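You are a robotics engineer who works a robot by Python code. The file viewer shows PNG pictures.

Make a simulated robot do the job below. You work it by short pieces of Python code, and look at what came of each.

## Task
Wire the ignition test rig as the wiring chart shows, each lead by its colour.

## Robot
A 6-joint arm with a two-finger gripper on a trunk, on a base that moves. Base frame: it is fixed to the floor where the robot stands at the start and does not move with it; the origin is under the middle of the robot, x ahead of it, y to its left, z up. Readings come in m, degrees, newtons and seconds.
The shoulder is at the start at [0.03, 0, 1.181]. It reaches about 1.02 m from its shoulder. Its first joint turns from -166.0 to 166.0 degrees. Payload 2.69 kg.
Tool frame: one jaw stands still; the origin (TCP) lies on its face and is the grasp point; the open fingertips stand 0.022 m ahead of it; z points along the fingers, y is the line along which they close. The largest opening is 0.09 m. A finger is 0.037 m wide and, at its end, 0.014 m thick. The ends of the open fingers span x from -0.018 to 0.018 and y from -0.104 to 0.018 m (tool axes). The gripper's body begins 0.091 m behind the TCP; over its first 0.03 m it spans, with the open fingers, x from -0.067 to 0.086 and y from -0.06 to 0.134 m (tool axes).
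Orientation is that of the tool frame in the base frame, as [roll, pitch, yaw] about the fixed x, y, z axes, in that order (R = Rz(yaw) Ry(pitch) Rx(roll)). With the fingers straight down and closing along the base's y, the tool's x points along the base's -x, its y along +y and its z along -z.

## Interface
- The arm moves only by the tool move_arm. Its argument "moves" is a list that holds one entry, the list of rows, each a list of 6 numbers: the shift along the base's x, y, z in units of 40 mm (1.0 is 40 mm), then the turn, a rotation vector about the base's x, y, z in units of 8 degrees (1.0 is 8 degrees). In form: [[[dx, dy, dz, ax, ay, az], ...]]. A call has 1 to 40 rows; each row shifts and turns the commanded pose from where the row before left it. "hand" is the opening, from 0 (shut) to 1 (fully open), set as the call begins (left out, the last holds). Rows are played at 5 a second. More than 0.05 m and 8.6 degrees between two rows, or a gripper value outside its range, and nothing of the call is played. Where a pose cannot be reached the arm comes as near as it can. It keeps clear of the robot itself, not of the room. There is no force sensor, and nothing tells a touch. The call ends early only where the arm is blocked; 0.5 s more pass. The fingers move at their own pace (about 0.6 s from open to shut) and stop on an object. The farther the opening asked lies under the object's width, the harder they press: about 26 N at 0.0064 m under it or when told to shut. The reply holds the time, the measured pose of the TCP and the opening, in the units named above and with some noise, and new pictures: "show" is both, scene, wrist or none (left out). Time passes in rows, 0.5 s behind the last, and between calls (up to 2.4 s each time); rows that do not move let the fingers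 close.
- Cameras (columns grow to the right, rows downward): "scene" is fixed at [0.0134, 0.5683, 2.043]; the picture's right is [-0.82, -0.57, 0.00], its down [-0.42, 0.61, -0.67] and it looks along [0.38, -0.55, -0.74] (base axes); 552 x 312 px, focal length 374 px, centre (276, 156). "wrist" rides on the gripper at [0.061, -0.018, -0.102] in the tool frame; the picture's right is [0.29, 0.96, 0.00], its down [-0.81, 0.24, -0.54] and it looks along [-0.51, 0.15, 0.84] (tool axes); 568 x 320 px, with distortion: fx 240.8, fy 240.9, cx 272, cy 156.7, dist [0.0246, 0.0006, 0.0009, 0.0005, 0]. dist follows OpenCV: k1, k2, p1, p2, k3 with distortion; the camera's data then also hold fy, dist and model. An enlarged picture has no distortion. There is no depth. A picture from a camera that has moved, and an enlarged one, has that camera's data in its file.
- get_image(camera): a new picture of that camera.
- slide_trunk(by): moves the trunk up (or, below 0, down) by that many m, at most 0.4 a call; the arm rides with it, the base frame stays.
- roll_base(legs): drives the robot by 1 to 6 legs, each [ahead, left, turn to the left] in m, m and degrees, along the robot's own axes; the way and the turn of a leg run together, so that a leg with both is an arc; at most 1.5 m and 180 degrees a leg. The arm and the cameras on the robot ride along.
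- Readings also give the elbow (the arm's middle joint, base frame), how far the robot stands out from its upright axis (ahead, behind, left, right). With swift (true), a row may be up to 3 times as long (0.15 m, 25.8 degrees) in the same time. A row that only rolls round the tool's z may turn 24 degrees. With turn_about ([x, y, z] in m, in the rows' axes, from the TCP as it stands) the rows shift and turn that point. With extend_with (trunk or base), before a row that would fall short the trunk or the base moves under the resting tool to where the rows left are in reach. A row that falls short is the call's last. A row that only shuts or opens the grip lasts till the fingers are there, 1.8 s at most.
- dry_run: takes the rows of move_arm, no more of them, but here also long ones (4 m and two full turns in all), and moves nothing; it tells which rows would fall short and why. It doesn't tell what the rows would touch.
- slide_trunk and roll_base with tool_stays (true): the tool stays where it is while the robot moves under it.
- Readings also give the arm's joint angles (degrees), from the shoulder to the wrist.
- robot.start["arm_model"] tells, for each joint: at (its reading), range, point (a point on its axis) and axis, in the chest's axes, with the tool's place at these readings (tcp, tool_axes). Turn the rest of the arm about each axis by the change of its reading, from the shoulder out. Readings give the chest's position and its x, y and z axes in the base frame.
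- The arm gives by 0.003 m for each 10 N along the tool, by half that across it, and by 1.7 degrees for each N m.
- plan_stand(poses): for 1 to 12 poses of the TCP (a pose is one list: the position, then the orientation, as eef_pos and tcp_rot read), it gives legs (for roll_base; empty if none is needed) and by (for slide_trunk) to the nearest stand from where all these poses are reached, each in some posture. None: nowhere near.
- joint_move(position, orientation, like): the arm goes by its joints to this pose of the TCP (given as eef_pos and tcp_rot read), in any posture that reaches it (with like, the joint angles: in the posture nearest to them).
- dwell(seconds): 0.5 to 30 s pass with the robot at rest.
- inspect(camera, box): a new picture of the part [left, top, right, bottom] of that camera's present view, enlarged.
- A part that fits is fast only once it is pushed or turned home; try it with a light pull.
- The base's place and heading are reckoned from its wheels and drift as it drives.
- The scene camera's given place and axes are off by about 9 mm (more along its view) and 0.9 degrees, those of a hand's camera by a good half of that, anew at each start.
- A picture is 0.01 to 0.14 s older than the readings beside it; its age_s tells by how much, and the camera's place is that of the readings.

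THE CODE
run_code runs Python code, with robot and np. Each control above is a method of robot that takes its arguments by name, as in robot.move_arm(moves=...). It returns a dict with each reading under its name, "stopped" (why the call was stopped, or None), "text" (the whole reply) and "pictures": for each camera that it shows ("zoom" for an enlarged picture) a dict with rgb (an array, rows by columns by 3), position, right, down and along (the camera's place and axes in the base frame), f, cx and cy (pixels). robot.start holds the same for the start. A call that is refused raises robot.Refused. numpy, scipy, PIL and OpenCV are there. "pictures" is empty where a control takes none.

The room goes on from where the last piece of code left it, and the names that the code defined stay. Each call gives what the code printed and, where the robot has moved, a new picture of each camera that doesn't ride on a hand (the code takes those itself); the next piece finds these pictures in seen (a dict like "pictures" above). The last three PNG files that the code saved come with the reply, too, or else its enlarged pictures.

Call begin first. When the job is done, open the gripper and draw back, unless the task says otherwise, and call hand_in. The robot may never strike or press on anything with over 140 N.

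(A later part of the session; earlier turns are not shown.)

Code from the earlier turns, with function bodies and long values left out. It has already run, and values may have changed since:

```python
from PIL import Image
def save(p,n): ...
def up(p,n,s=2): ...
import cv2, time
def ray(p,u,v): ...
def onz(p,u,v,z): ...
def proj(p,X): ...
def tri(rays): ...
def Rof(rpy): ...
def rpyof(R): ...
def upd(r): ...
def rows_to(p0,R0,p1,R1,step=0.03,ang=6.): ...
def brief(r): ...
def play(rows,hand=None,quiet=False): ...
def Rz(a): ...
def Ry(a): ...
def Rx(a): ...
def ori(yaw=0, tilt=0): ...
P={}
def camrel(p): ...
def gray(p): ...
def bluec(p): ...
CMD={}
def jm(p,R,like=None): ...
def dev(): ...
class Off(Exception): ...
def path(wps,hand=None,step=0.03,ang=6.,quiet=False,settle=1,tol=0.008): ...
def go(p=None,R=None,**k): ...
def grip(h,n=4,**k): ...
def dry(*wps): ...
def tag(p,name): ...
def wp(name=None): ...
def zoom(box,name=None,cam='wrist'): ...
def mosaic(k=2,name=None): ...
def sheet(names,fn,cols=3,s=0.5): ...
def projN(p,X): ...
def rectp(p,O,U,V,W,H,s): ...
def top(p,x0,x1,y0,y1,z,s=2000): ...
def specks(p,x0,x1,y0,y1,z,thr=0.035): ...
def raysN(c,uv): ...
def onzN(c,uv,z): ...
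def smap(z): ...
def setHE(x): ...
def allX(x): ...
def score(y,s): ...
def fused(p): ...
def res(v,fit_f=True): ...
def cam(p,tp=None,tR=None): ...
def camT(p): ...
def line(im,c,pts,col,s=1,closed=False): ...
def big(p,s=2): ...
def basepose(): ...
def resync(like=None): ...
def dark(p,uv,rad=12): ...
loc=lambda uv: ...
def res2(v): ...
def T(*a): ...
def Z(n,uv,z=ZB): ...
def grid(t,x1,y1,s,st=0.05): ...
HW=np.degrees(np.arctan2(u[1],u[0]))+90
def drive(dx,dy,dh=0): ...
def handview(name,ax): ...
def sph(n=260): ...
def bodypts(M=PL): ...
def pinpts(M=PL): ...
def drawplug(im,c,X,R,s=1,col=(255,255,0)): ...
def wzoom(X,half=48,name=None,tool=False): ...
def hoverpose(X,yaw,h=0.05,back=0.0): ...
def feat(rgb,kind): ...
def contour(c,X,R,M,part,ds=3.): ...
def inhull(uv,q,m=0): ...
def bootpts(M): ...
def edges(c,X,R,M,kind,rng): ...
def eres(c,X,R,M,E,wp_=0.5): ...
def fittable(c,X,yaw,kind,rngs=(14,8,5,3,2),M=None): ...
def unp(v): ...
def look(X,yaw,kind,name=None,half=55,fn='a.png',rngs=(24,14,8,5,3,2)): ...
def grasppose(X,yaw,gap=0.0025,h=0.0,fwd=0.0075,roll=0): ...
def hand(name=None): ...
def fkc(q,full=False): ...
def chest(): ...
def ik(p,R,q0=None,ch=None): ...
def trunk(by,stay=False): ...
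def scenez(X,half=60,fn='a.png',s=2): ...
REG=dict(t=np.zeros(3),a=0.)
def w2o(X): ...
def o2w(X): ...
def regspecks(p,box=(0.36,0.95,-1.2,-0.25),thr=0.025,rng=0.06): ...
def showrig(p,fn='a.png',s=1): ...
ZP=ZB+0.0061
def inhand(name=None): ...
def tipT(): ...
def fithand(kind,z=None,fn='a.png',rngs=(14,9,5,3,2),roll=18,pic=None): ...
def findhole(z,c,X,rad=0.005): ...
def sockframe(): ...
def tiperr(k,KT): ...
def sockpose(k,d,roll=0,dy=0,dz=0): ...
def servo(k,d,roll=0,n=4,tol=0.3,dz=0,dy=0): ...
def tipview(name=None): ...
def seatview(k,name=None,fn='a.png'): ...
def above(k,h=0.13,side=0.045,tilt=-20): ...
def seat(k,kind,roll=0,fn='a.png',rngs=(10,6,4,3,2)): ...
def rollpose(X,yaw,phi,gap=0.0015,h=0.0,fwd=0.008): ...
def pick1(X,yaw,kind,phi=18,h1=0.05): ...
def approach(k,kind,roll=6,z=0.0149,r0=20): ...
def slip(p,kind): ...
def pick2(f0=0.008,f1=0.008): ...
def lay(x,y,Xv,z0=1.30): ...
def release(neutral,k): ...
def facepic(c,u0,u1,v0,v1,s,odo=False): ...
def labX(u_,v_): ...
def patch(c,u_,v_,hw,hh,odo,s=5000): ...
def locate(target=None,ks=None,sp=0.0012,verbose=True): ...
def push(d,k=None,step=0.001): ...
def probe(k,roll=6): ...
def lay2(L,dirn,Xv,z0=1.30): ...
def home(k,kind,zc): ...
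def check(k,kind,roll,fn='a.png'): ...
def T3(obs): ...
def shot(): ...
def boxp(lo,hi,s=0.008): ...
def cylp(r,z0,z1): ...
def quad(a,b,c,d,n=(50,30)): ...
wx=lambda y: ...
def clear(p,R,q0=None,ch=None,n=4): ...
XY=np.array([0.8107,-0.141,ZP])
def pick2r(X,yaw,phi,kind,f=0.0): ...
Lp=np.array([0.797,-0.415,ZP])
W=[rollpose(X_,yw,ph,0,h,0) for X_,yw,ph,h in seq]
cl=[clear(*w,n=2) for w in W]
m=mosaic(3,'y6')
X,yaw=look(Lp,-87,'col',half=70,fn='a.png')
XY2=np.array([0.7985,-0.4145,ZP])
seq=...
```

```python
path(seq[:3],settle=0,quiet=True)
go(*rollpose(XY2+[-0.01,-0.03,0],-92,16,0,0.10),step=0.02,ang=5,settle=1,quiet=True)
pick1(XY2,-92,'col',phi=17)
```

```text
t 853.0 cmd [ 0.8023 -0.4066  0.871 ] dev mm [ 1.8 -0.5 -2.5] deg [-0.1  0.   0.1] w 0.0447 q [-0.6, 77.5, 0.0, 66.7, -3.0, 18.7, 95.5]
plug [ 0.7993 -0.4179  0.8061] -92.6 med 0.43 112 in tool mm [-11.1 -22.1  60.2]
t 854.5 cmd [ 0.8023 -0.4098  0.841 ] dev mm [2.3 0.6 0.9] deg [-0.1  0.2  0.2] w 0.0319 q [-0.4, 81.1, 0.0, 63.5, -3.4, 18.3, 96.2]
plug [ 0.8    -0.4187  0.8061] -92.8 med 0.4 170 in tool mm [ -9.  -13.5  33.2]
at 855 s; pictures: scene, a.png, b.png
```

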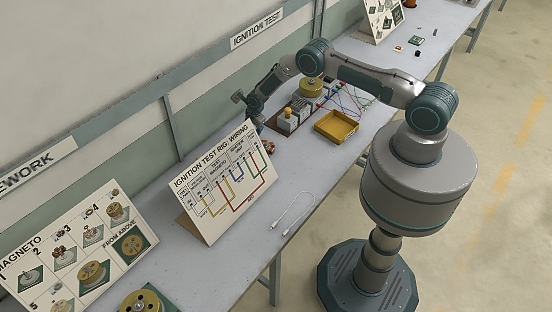

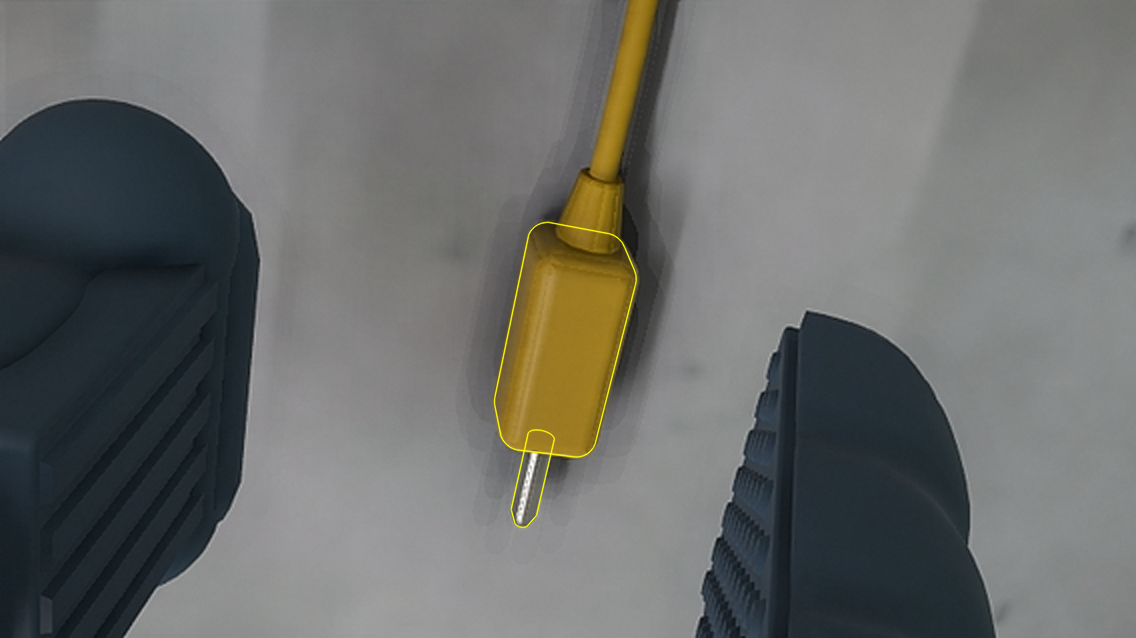

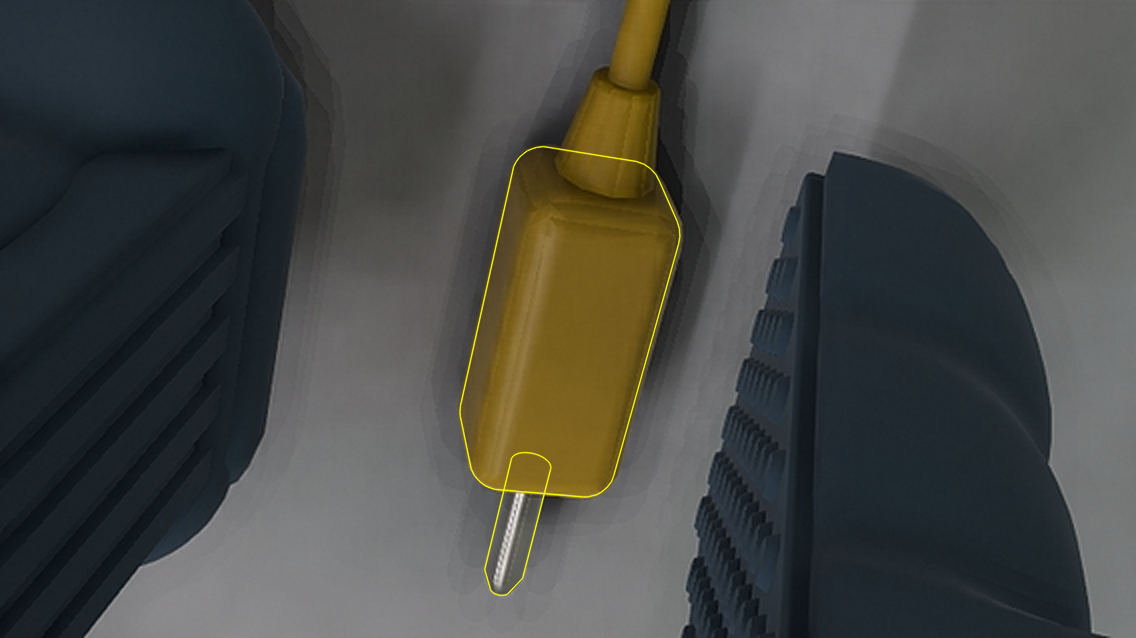

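```python
pick2(0.0085,0.0085)
```

```text
t 856.5 cmd [ 0.8036 -0.4104  0.826 ] dev mm [-0.5  0.7 -0.5] deg [-0.1  0.2 -0.1] w 0.0199 q [-0.4, 83.2, 0.0, 61.6, -3.8, 18.1, 97.1]
plug [ 0.8006 -0.4175  0.8061] -92.8 med 0.48 192 in tool mm [-7.9 -8.2 18.3]
t 858.1 cmd [ 0.8044 -0.4098  0.821 ] dev mm [0.  0.7 2.4] deg [-0.1  0.4  0. ] w 0.0199 q [-0.4, 84.0, 0.0, 60.3, -3.6, 19.0, 96.9]
t 860.5 cmd [ 0.8044 -0.4098  0.821 ] dev mm [0.7 0.6 1.4] deg [-0.3  0.  -0.2] w 0.0115 q [-0.5, 83.9, 0.0, 60.7, -4.1, 18.2, 97.5]
t 861.6 cmd [ 0.8044 -0.4098  0.836 ] dev mm [-0.9 -0.9  1. ] deg [-0.3  0.  -0.2] w 0.0115 q [-0.4, 81.8, 0.0, 62.8, -4.0, 18.2, 97.3]
at 862 s; pictures: scene, a.png
```

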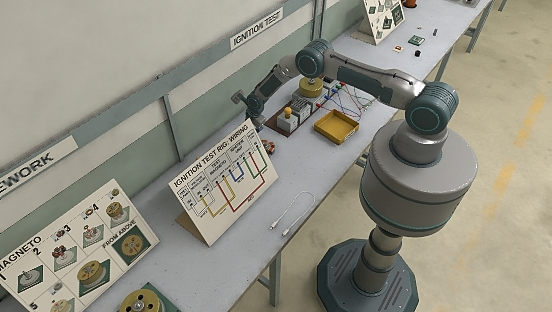

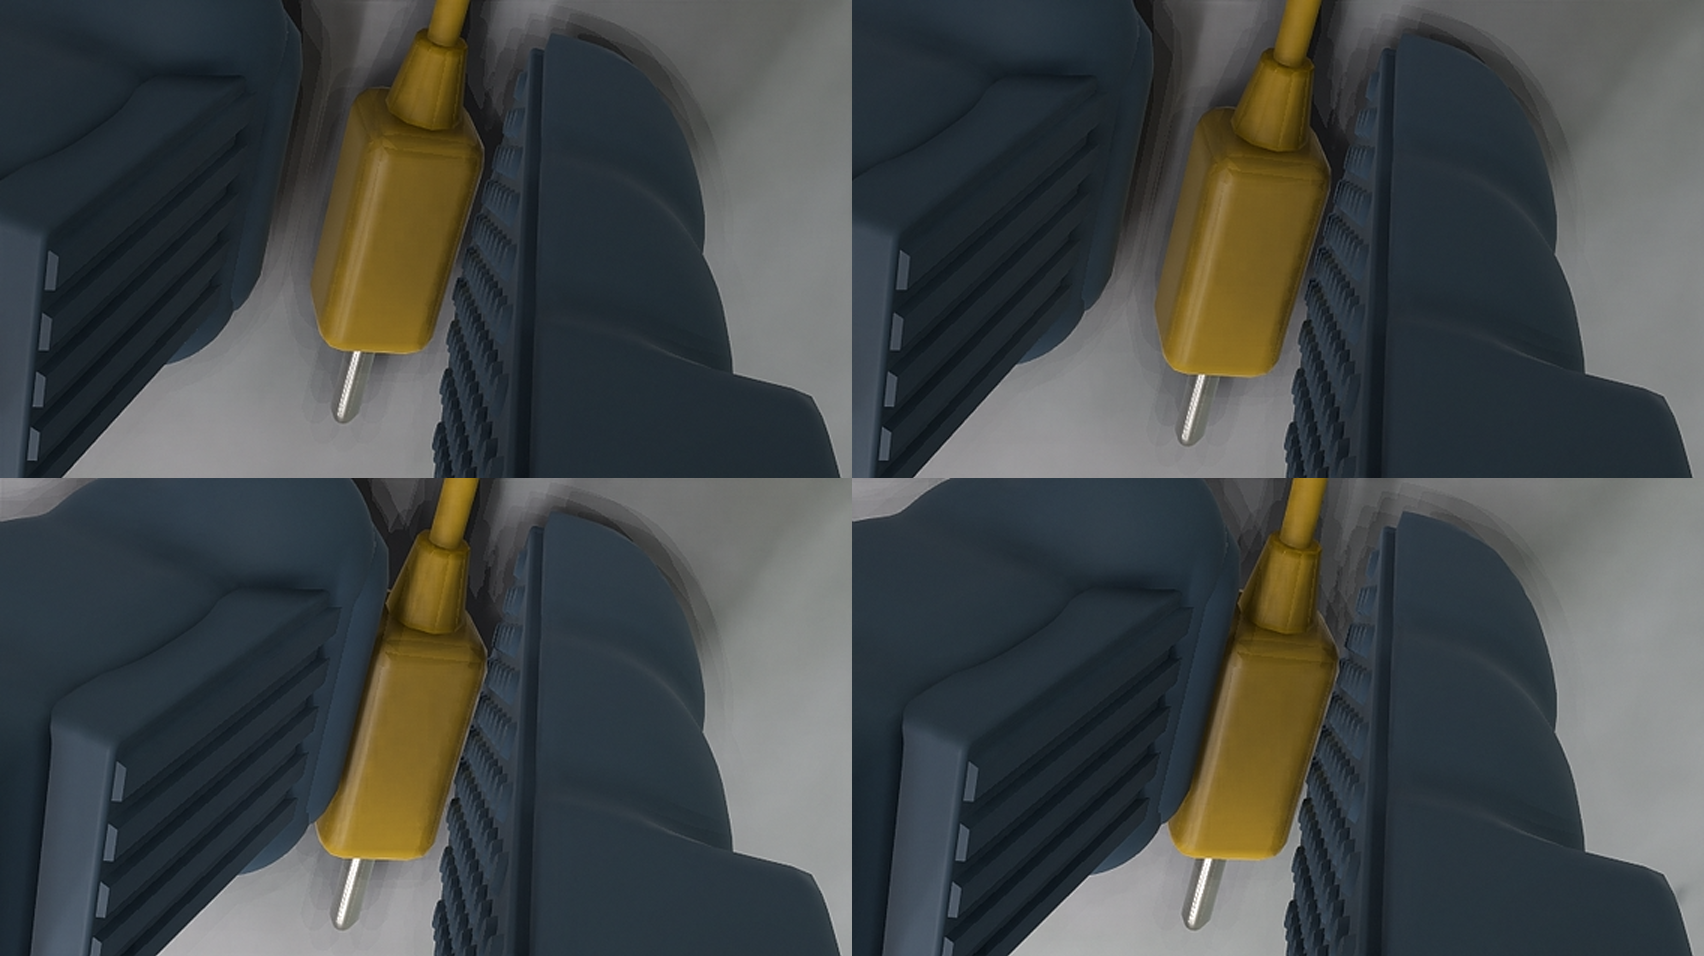

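```python
Rp=CMD['R'].copy()
W=[(np.array([0.79,-0.43,0.90]),Rp),(np.array([0.78,-0.44,0.96]),Rp),(np.array([0.775,-0.44,1.05]),Rp),(np.array([0.775,-0.43,1.14]),Rp),(np.array([0.78,-0.40,1.24]),Rp),(np.array([0.78,-0.39,1.32]),Rp),(np.array([0.77,-0.40,1.38]),Rp)]
cl=[clear(*w,n=2) for w in W]
for c_ in cl: print(*c_)
if min(c_[2][0][0] for c_ in cl)>25:
    path(W[:4],step=0.012,settle=1); f0=scenez(np.array([0.78,-0.35,1.05]),90,None)['rgb']
    path(W[4:],step=0.008,settle=6); f1=scenez(np.array([0.78,-0.38,1.15]),110,None)['rgb']
    Image.fromarray(cv2.resize(np.vstack([f0,f1]),None,fx=2,fy=2,interpolation=cv2.INTER_CUBIC)).save('a.png')
```

```text
[ 1.5 72.5  0.  73.3 -1.4 17.  93.1] 0.0 [(47, 'side', 'wall'), (68, 'cam', 'board')]
[ 2.5 64.5  0.  80.2 -0.5 18.2 91.3] 0.0 [(57, 'side', 'wall'), (66, 'side', 'rail')]
[ 2.5 54.3  0.  85.  -0.3 23.5 91.1] 0.0 [(44, 'side', 'rail'), (62, 'side', 'wall')]
[ 1.6 45.9  0.  85.4 -0.8 31.5 92.3] 0.0 [(44, 'side', 'rail'), (62, 'side', 'wall')]
[-1.1 39.1  0.  80.9 -1.8 42.9 95.5] 0.0 [(58, 'side', 'wall'), (82, 'side', 'rail')]
[-2.  35.1  0.  75.1 -1.8 52.7 96.2] 0.0 [(59, 'side', 'wall'), (99, 'sidearm', 'wall')]
[-1.1 31.7  0.  71.6 -1.4 59.6 95. ] 0.0 [(68, 'side', 'wall'), (109, 'sidearm', 'wall')]
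t 867.8 cmd [ 0.775 -0.43   1.14 ] dev mm [1.8 0.4 1.4] deg [-0.3  0.  -0.2] w 0.0115 q [1.4, 45.7, 0.0, 84.9, -1.3, 32.2, 92.9]
t 876.1 cmd [ 0.77 -0.4   1.38] dev mm [ 1.4 -0.2  1.5] deg [-0.1  0.1 -0.1] w 0.0115 q [-1.3, 31.8, 0.0, 71.0, -1.8, 60.1, 95.3]
at 877 s; pictures: scene, a.png
```

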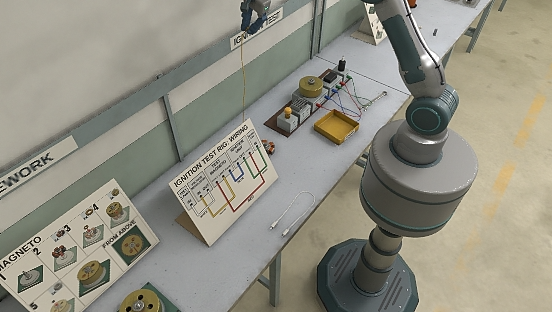

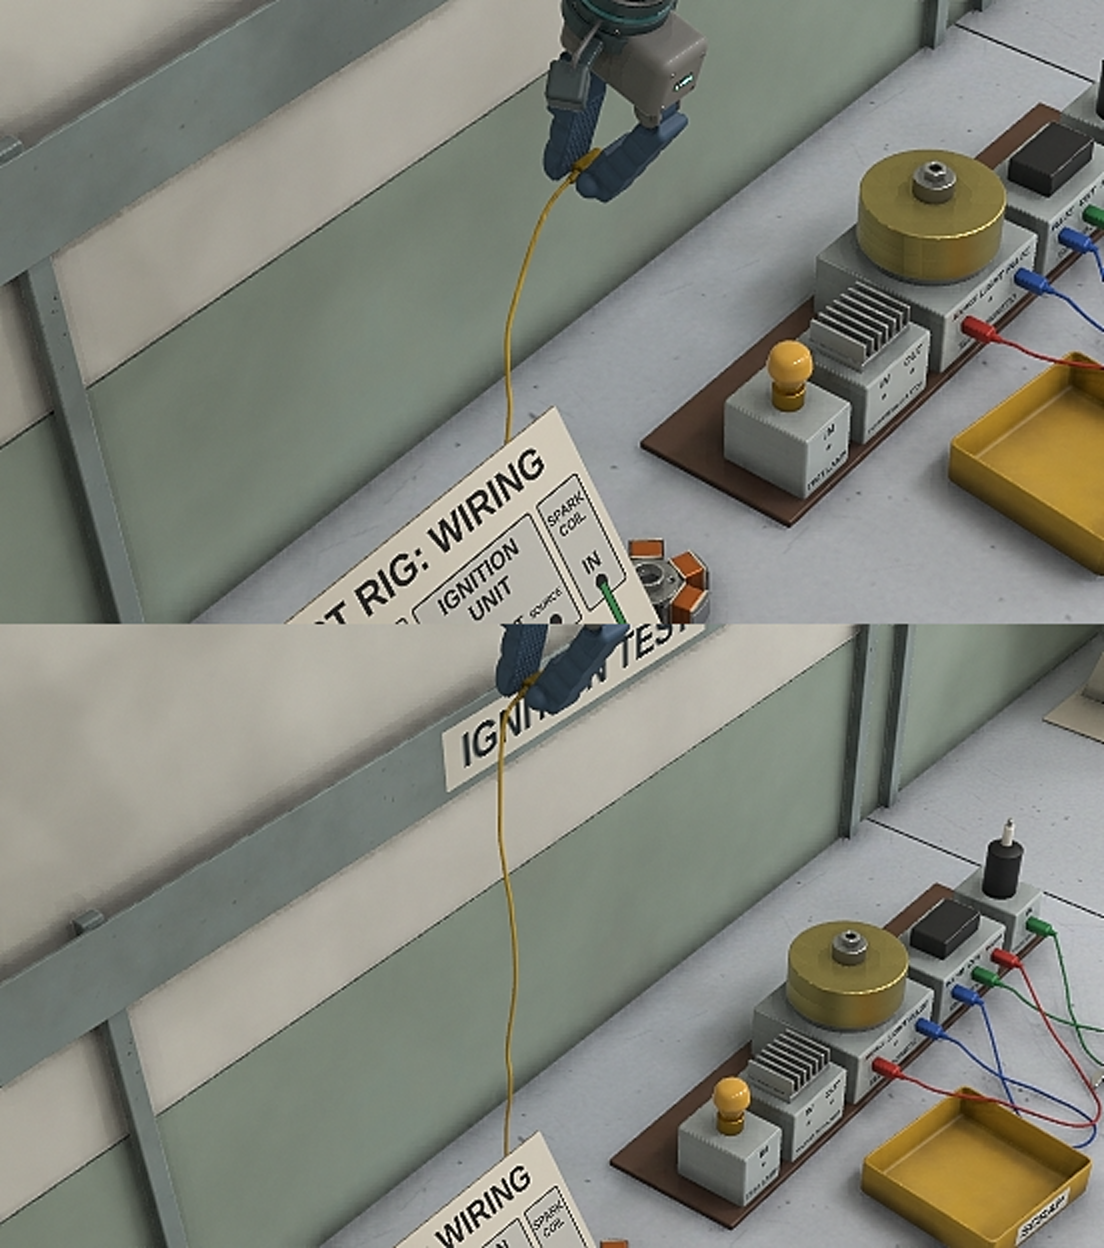

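```python
go([0.76,-0.46,1.41],step=0.006,settle=3,quiet=True); f0=scenez(np.array([0.76,-0.42,0.97]),60,None)['rgb']
go([0.62,-0.47,1.41],ori(-50,0),step=0.007,ang=3,settle=0,quiet=True)
go([0.57,-0.46,1.39],ori(0,0),step=0.005,ang=3,settle=8); f1=scenez(np.array([0.53,-0.45,0.97]),60,None)['rgb']
Image.fromarray(cv2.resize(np.vstack([f0,f1]),None,fx=1.5,fy=1.5,interpolation=cv2.INTER_CUBIC)).save('a.png')
m=mosaic(3,'y7'); Image.fromarray(m['rgb']).save('b.png')
```

```text
t 891.0 cmd [ 0.57 -0.46  1.39] dev mm [ 1.7 -1.8 -0.2] deg [-0.2  0.1 -0.1] w 0.0115 q [5.7, 12.9, 0.0, 96.8, -0.2, 70.3, -5.2]
at 893 s; pictures: scene, a.png, b.png
```

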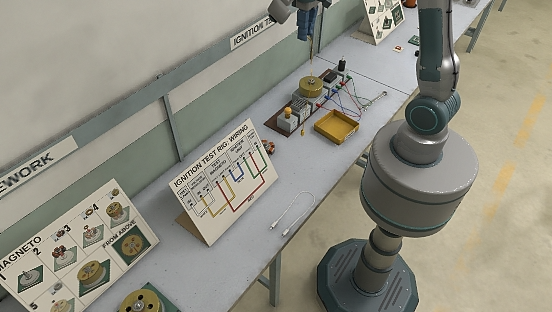

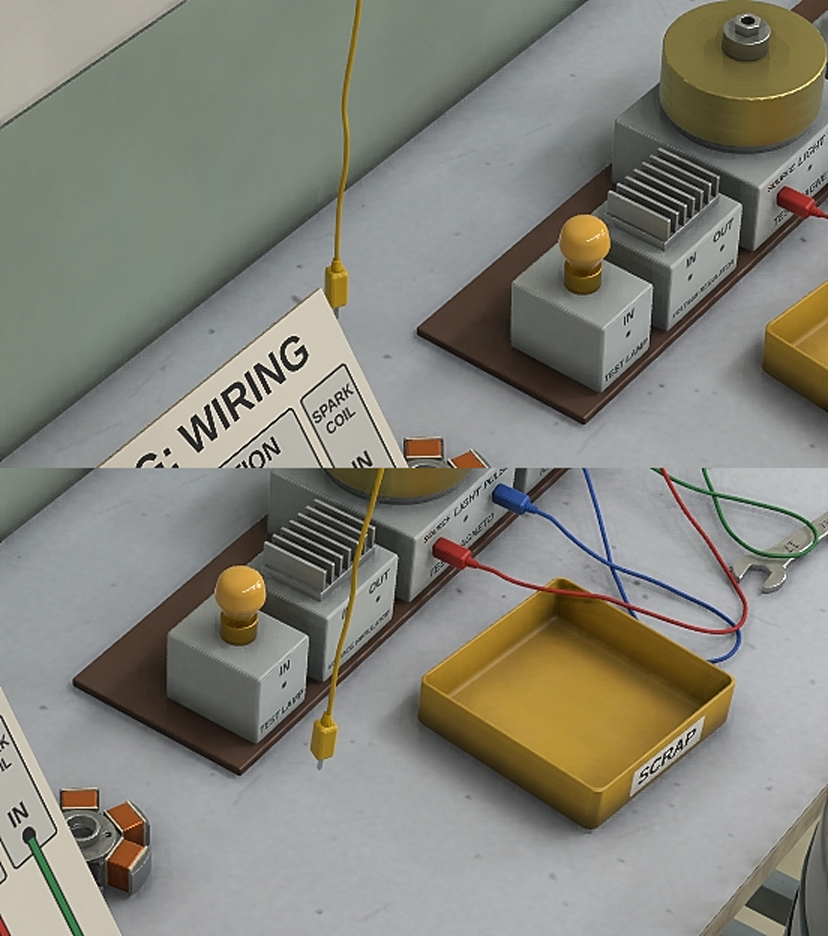

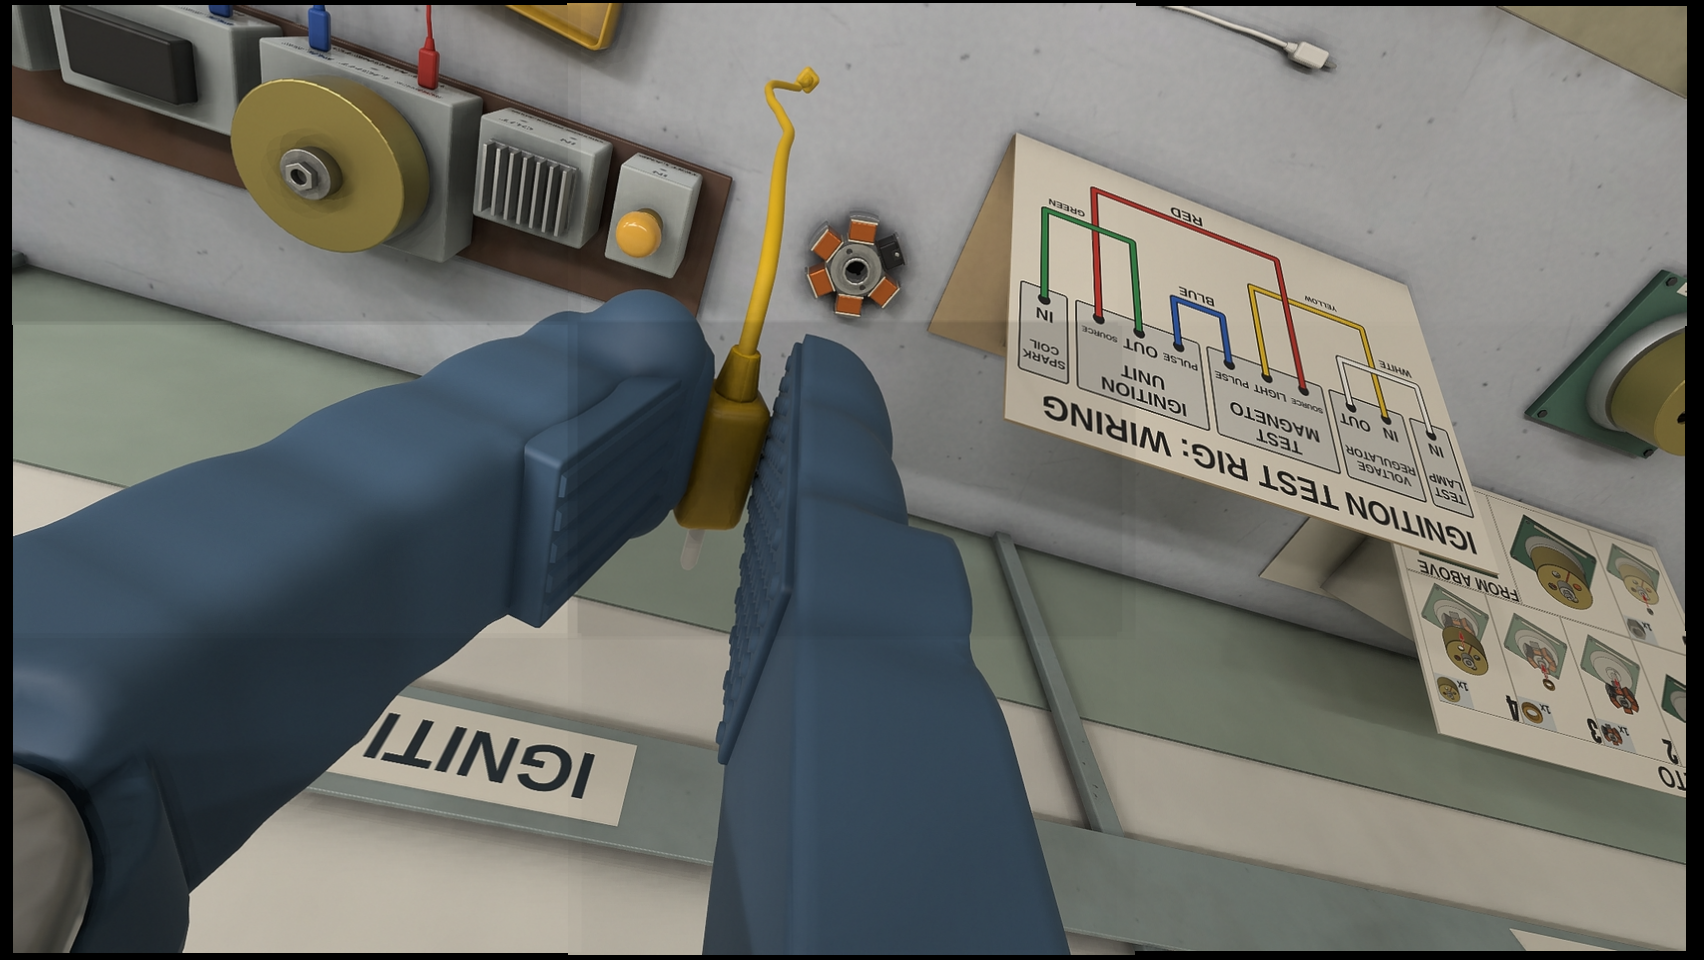

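```python
go([0.60,-0.42,1.39],step=0.005,settle=0,quiet=True)
drive(-0.125,-0.19)
go([0.55,-0.52,1.36],ori(0,-12),step=0.006,ang=2,settle=10)
m=mosaic(3,'y8'); regspecks(m,thr=0.02); print(REG['t'],REG['a']); showrig(m,'a.png')
```

```text
[-0.0722, -0.6001, 0.2] None [0.4822, -0.6119, 1.3898] [-179.9, -0.1, 179.8]
t 898.7 p [0.4824, -0.6113, 1.3889] rpy [-179.9, -0.1, 179.8] w 0.0115 q [1.2, 16.8, 0.0, 91.4, -0.2, 71.8, -0.7] stop None
t 905.7 cmd [ 0.55 -0.52  1.36] dev mm [-0.7  0.   1.8] deg [-0.1 -0.   0.1] w 0.0115 q [-7.1, 35.9, 0.0, 66.3, 1.4, 89.6, 7.1]
specks 108 matched 18 score 14.6 [-0.005  -0.0021  1.3504] rms 0.55
[-0.005  -0.0021  0.    ] 1.3504056980599728
at 906 s; pictures: scene, a.png
```

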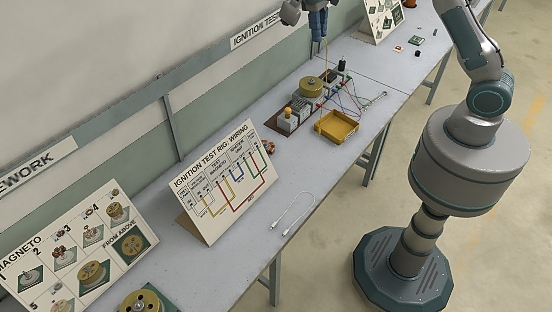

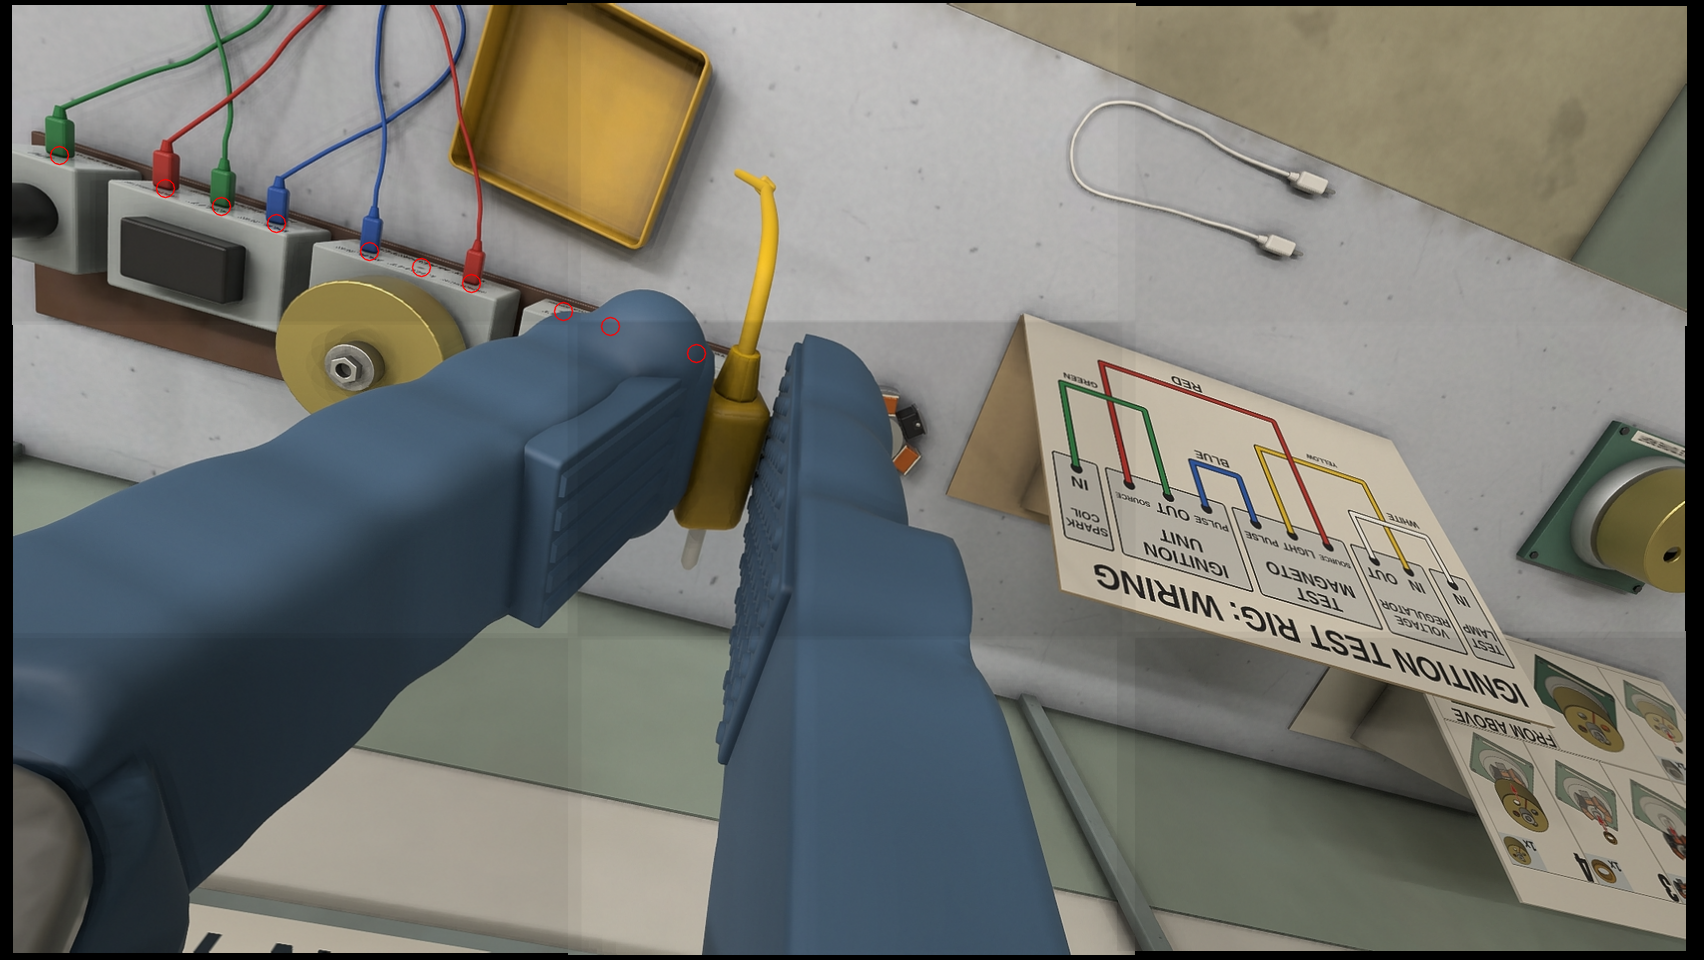

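```python
REG['t'][2]=0; HD=HW+REG['a']
c7=cam(P['y7']); hp=onzN(c7,np.array([[807.,78]]),0.95)[0]; off=hp-np.array([0.57,-0.46,1.39]); print(off)
go([0.575,-0.47,1.34],ori(0,0),step=0.005,ang=2,settle=2,quiet=True)
Xv=np.array([0.56,-0.47,0.84])
fs=lay2((0.545,-0.455),-130,Xv)
Image.fromarray(cv2.resize(np.vstack(fs),None,fx=1.5,fy=1.5,interpolation=cv2.INTER_CUBIC)).save('a.png')
```

```text
[-0.0285 -0.0061 -0.44  ]
t 920.8 cmd [ 0.4964 -0.5408  1.18  ] dev mm [-0.5  0.   0.9] deg [0.1 0.1 0.1] w 0.0115 q [-6.2, 31.8, 0.0, 103.0, 0.1, 45.1, 6.3]
at 921 s; pictures: scene, a.png
```

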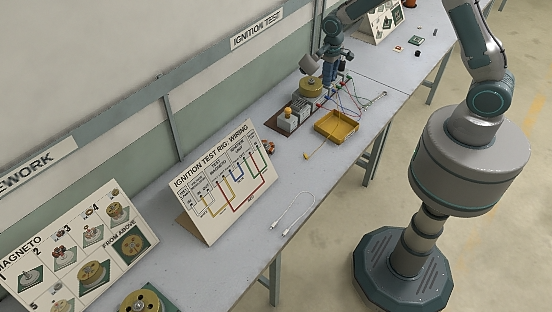

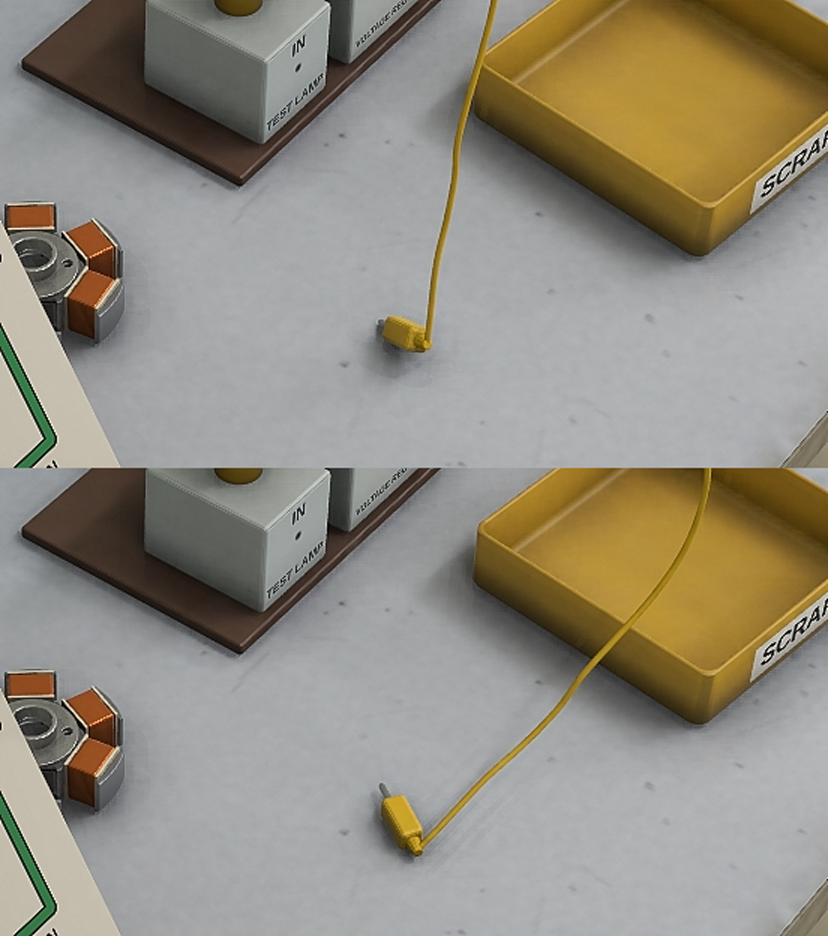

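```python
Xv=np.array([0.52,-0.46,0.84]); fs=[]
go([0.43,-0.53,1.17],step=0.005,settle=3,quiet=True); fs.append(scenez(Xv,46,None)['rgb'])
go([0.385,-0.55,1.14],step=0.005,settle=3); fs.append(scenez(Xv,46,None)['rgb'])
Image.fromarray(cv2.resize(np.vstack(fs),None,fx=1.5,fy=1.5,interpolation=cv2.INTER_CUBIC)).save('a.png')
m=mosaic(3,'y9'); t=top(cam(m),0.34,0.70,-0.80,-0.30,ZP,2000); Image.fromarray(grid(t,0.70,-0.30,2000,0.05)).save('b.png')
```

```text
t 927.8 cmd [ 0.385 -0.55   1.14 ] dev mm [-0.3  0.4 -0.4] deg [ 0.1  0.1 -0. ] w 0.0115 q [-6.6, 25.1, 0.0, 124.8, 0.1, 30.1, 6.6]
at 928 s; pictures: scene, a.png, b.png
```

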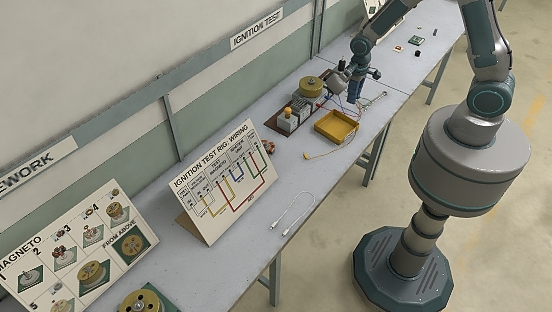

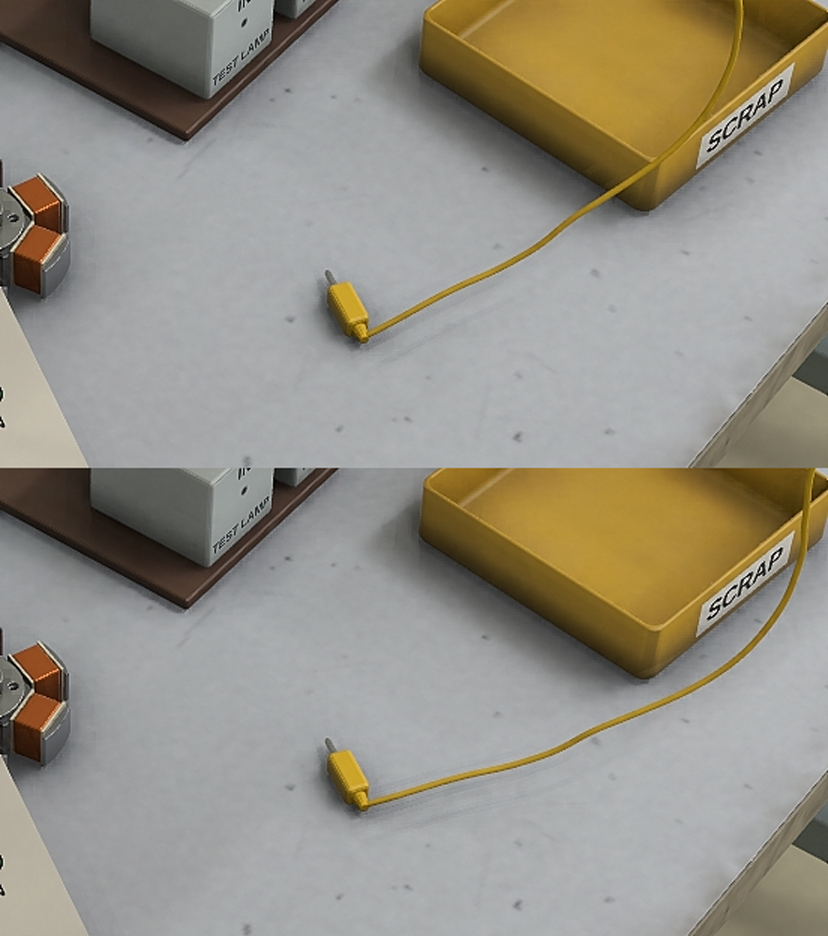

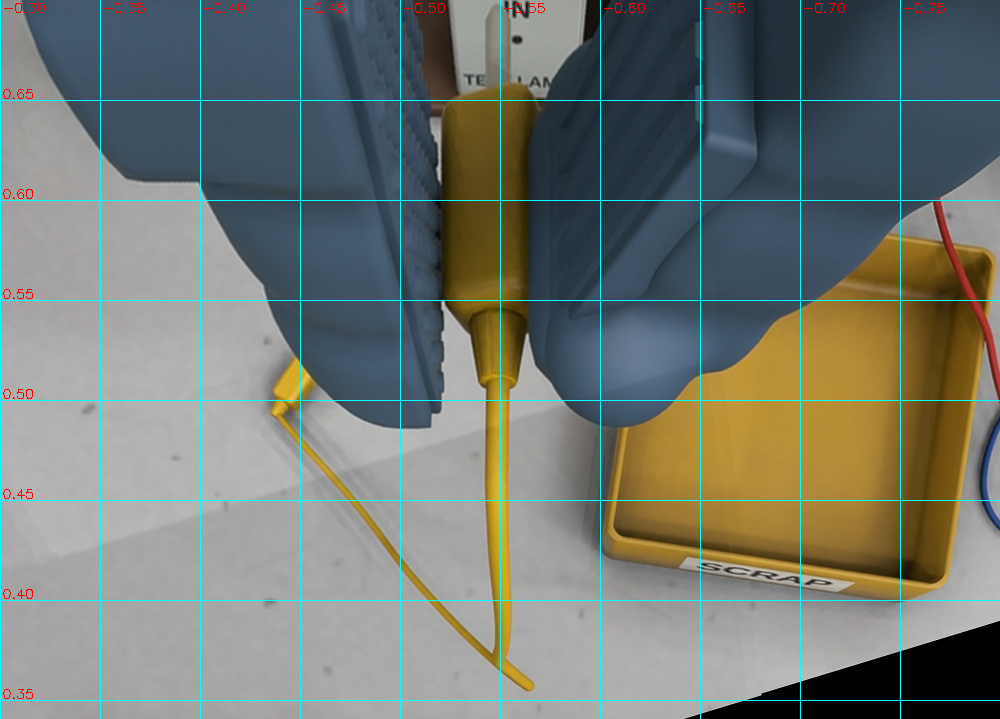

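```python
fs=[]
go([0.41,-0.455,1.15],step=0.006,settle=2,quiet=True)
go([0.405,-0.47,1.08],step=0.006,settle=2,quiet=True); fs.append(scenez(Xv,52,None)['rgb'])
trunk(-0.28,stay=True)
go([0.46,-0.54,1.0],step=0.006,settle=1,quiet=True)
go([0.55,-0.61,0.94],ori(HD,0),step=0.006,settle=3); fs.append(scenez(Xv+[0,-0.03,0],60,None)['rgb'])
Image.fromarray(cv2.resize(np.vstack(fs),None,fx=1.5,fy=1.5,interpolation=cv2.INTER_CUBIC)).save('a.png')
m=mosaic(3,'y10'); showrig(m,'b.png')
```

```text
trunk [-0.121, 0.419] dev [1.2 0.7 0.5]
t 949.2 cmd [ 0.55 -0.61  0.94] dev mm [ 0.1  0.  -0.4] deg [-0.  -0.2  0.2] w 0.0115 q [1.0, 34.5, 0.0, 91.0, 0.1, 54.2, 0.7]
at 949 s; pictures: scene, a.png, b.png
```

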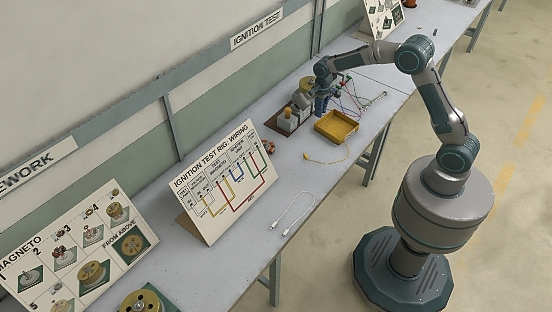

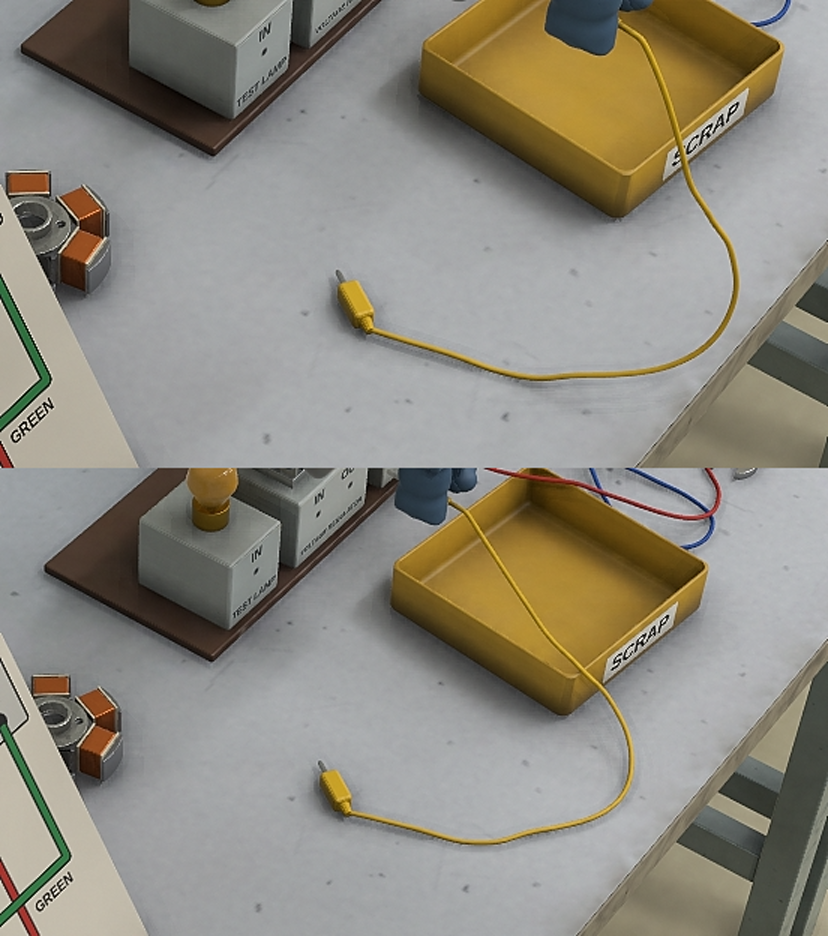

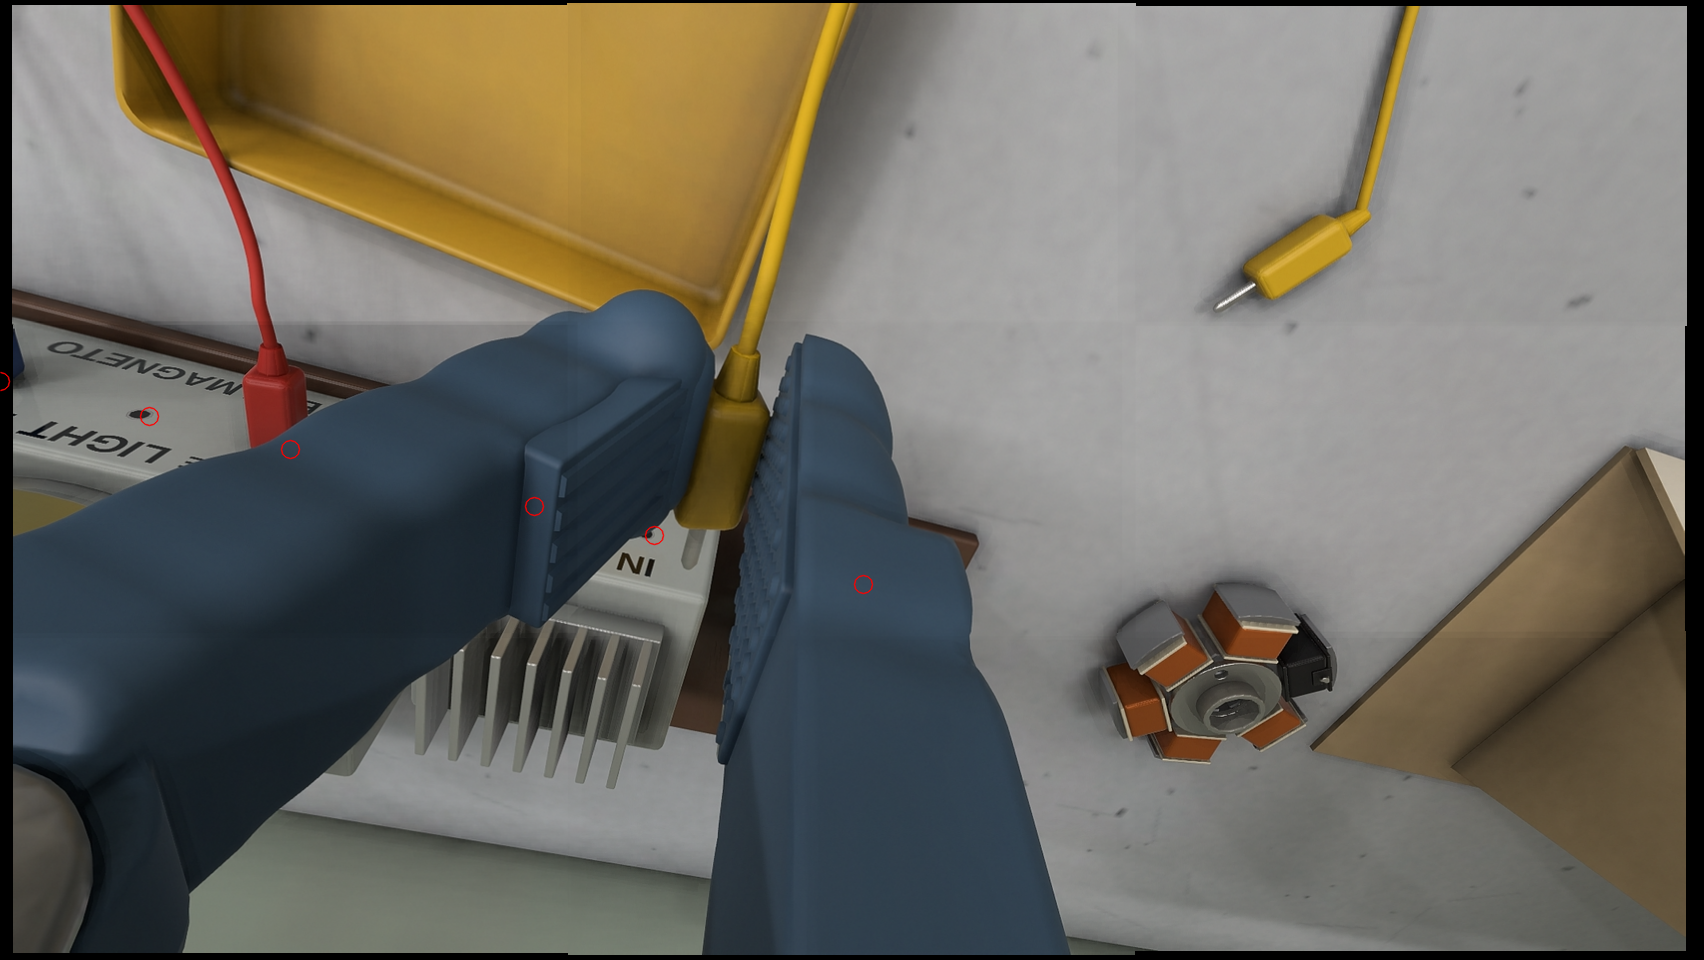

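```python
locate(None,sp=0.004)
cc=cam(P['loc']); 
approach(2,'col',roll=6,z=0.0146,r0=16)
m=P['loc']; showrig(m,'b.png')
```

```text
labels 6 hole False shift [-0.11 -2.82  0.44 -0.06] rms 0.2
t 951.4 cmd [ 0.5798 -0.6263  0.8852] dev mm [2.3 0.3 0.2] deg [-0.  -0.2 -0. ] w 0.0115 q [4.7, 42.5, 0.0, 85.7, 7.6, 51.9, -7.3]
labels 1 hole True shift [-0.22  0.58 -1.23  0.  ] rms 0.65
labels 2 hole True shift [-0.04 -1.12  0.59  0.09] rms 0.75
in hand [-8.86 -7.42  0.06  3.82] tip mm [-36.41  -7.45  14.6 ] med 0.25 [46, 88]
[-10.8167   1.2703   3.5291]
at 953 s; pictures: scene, a.png, b.png
```

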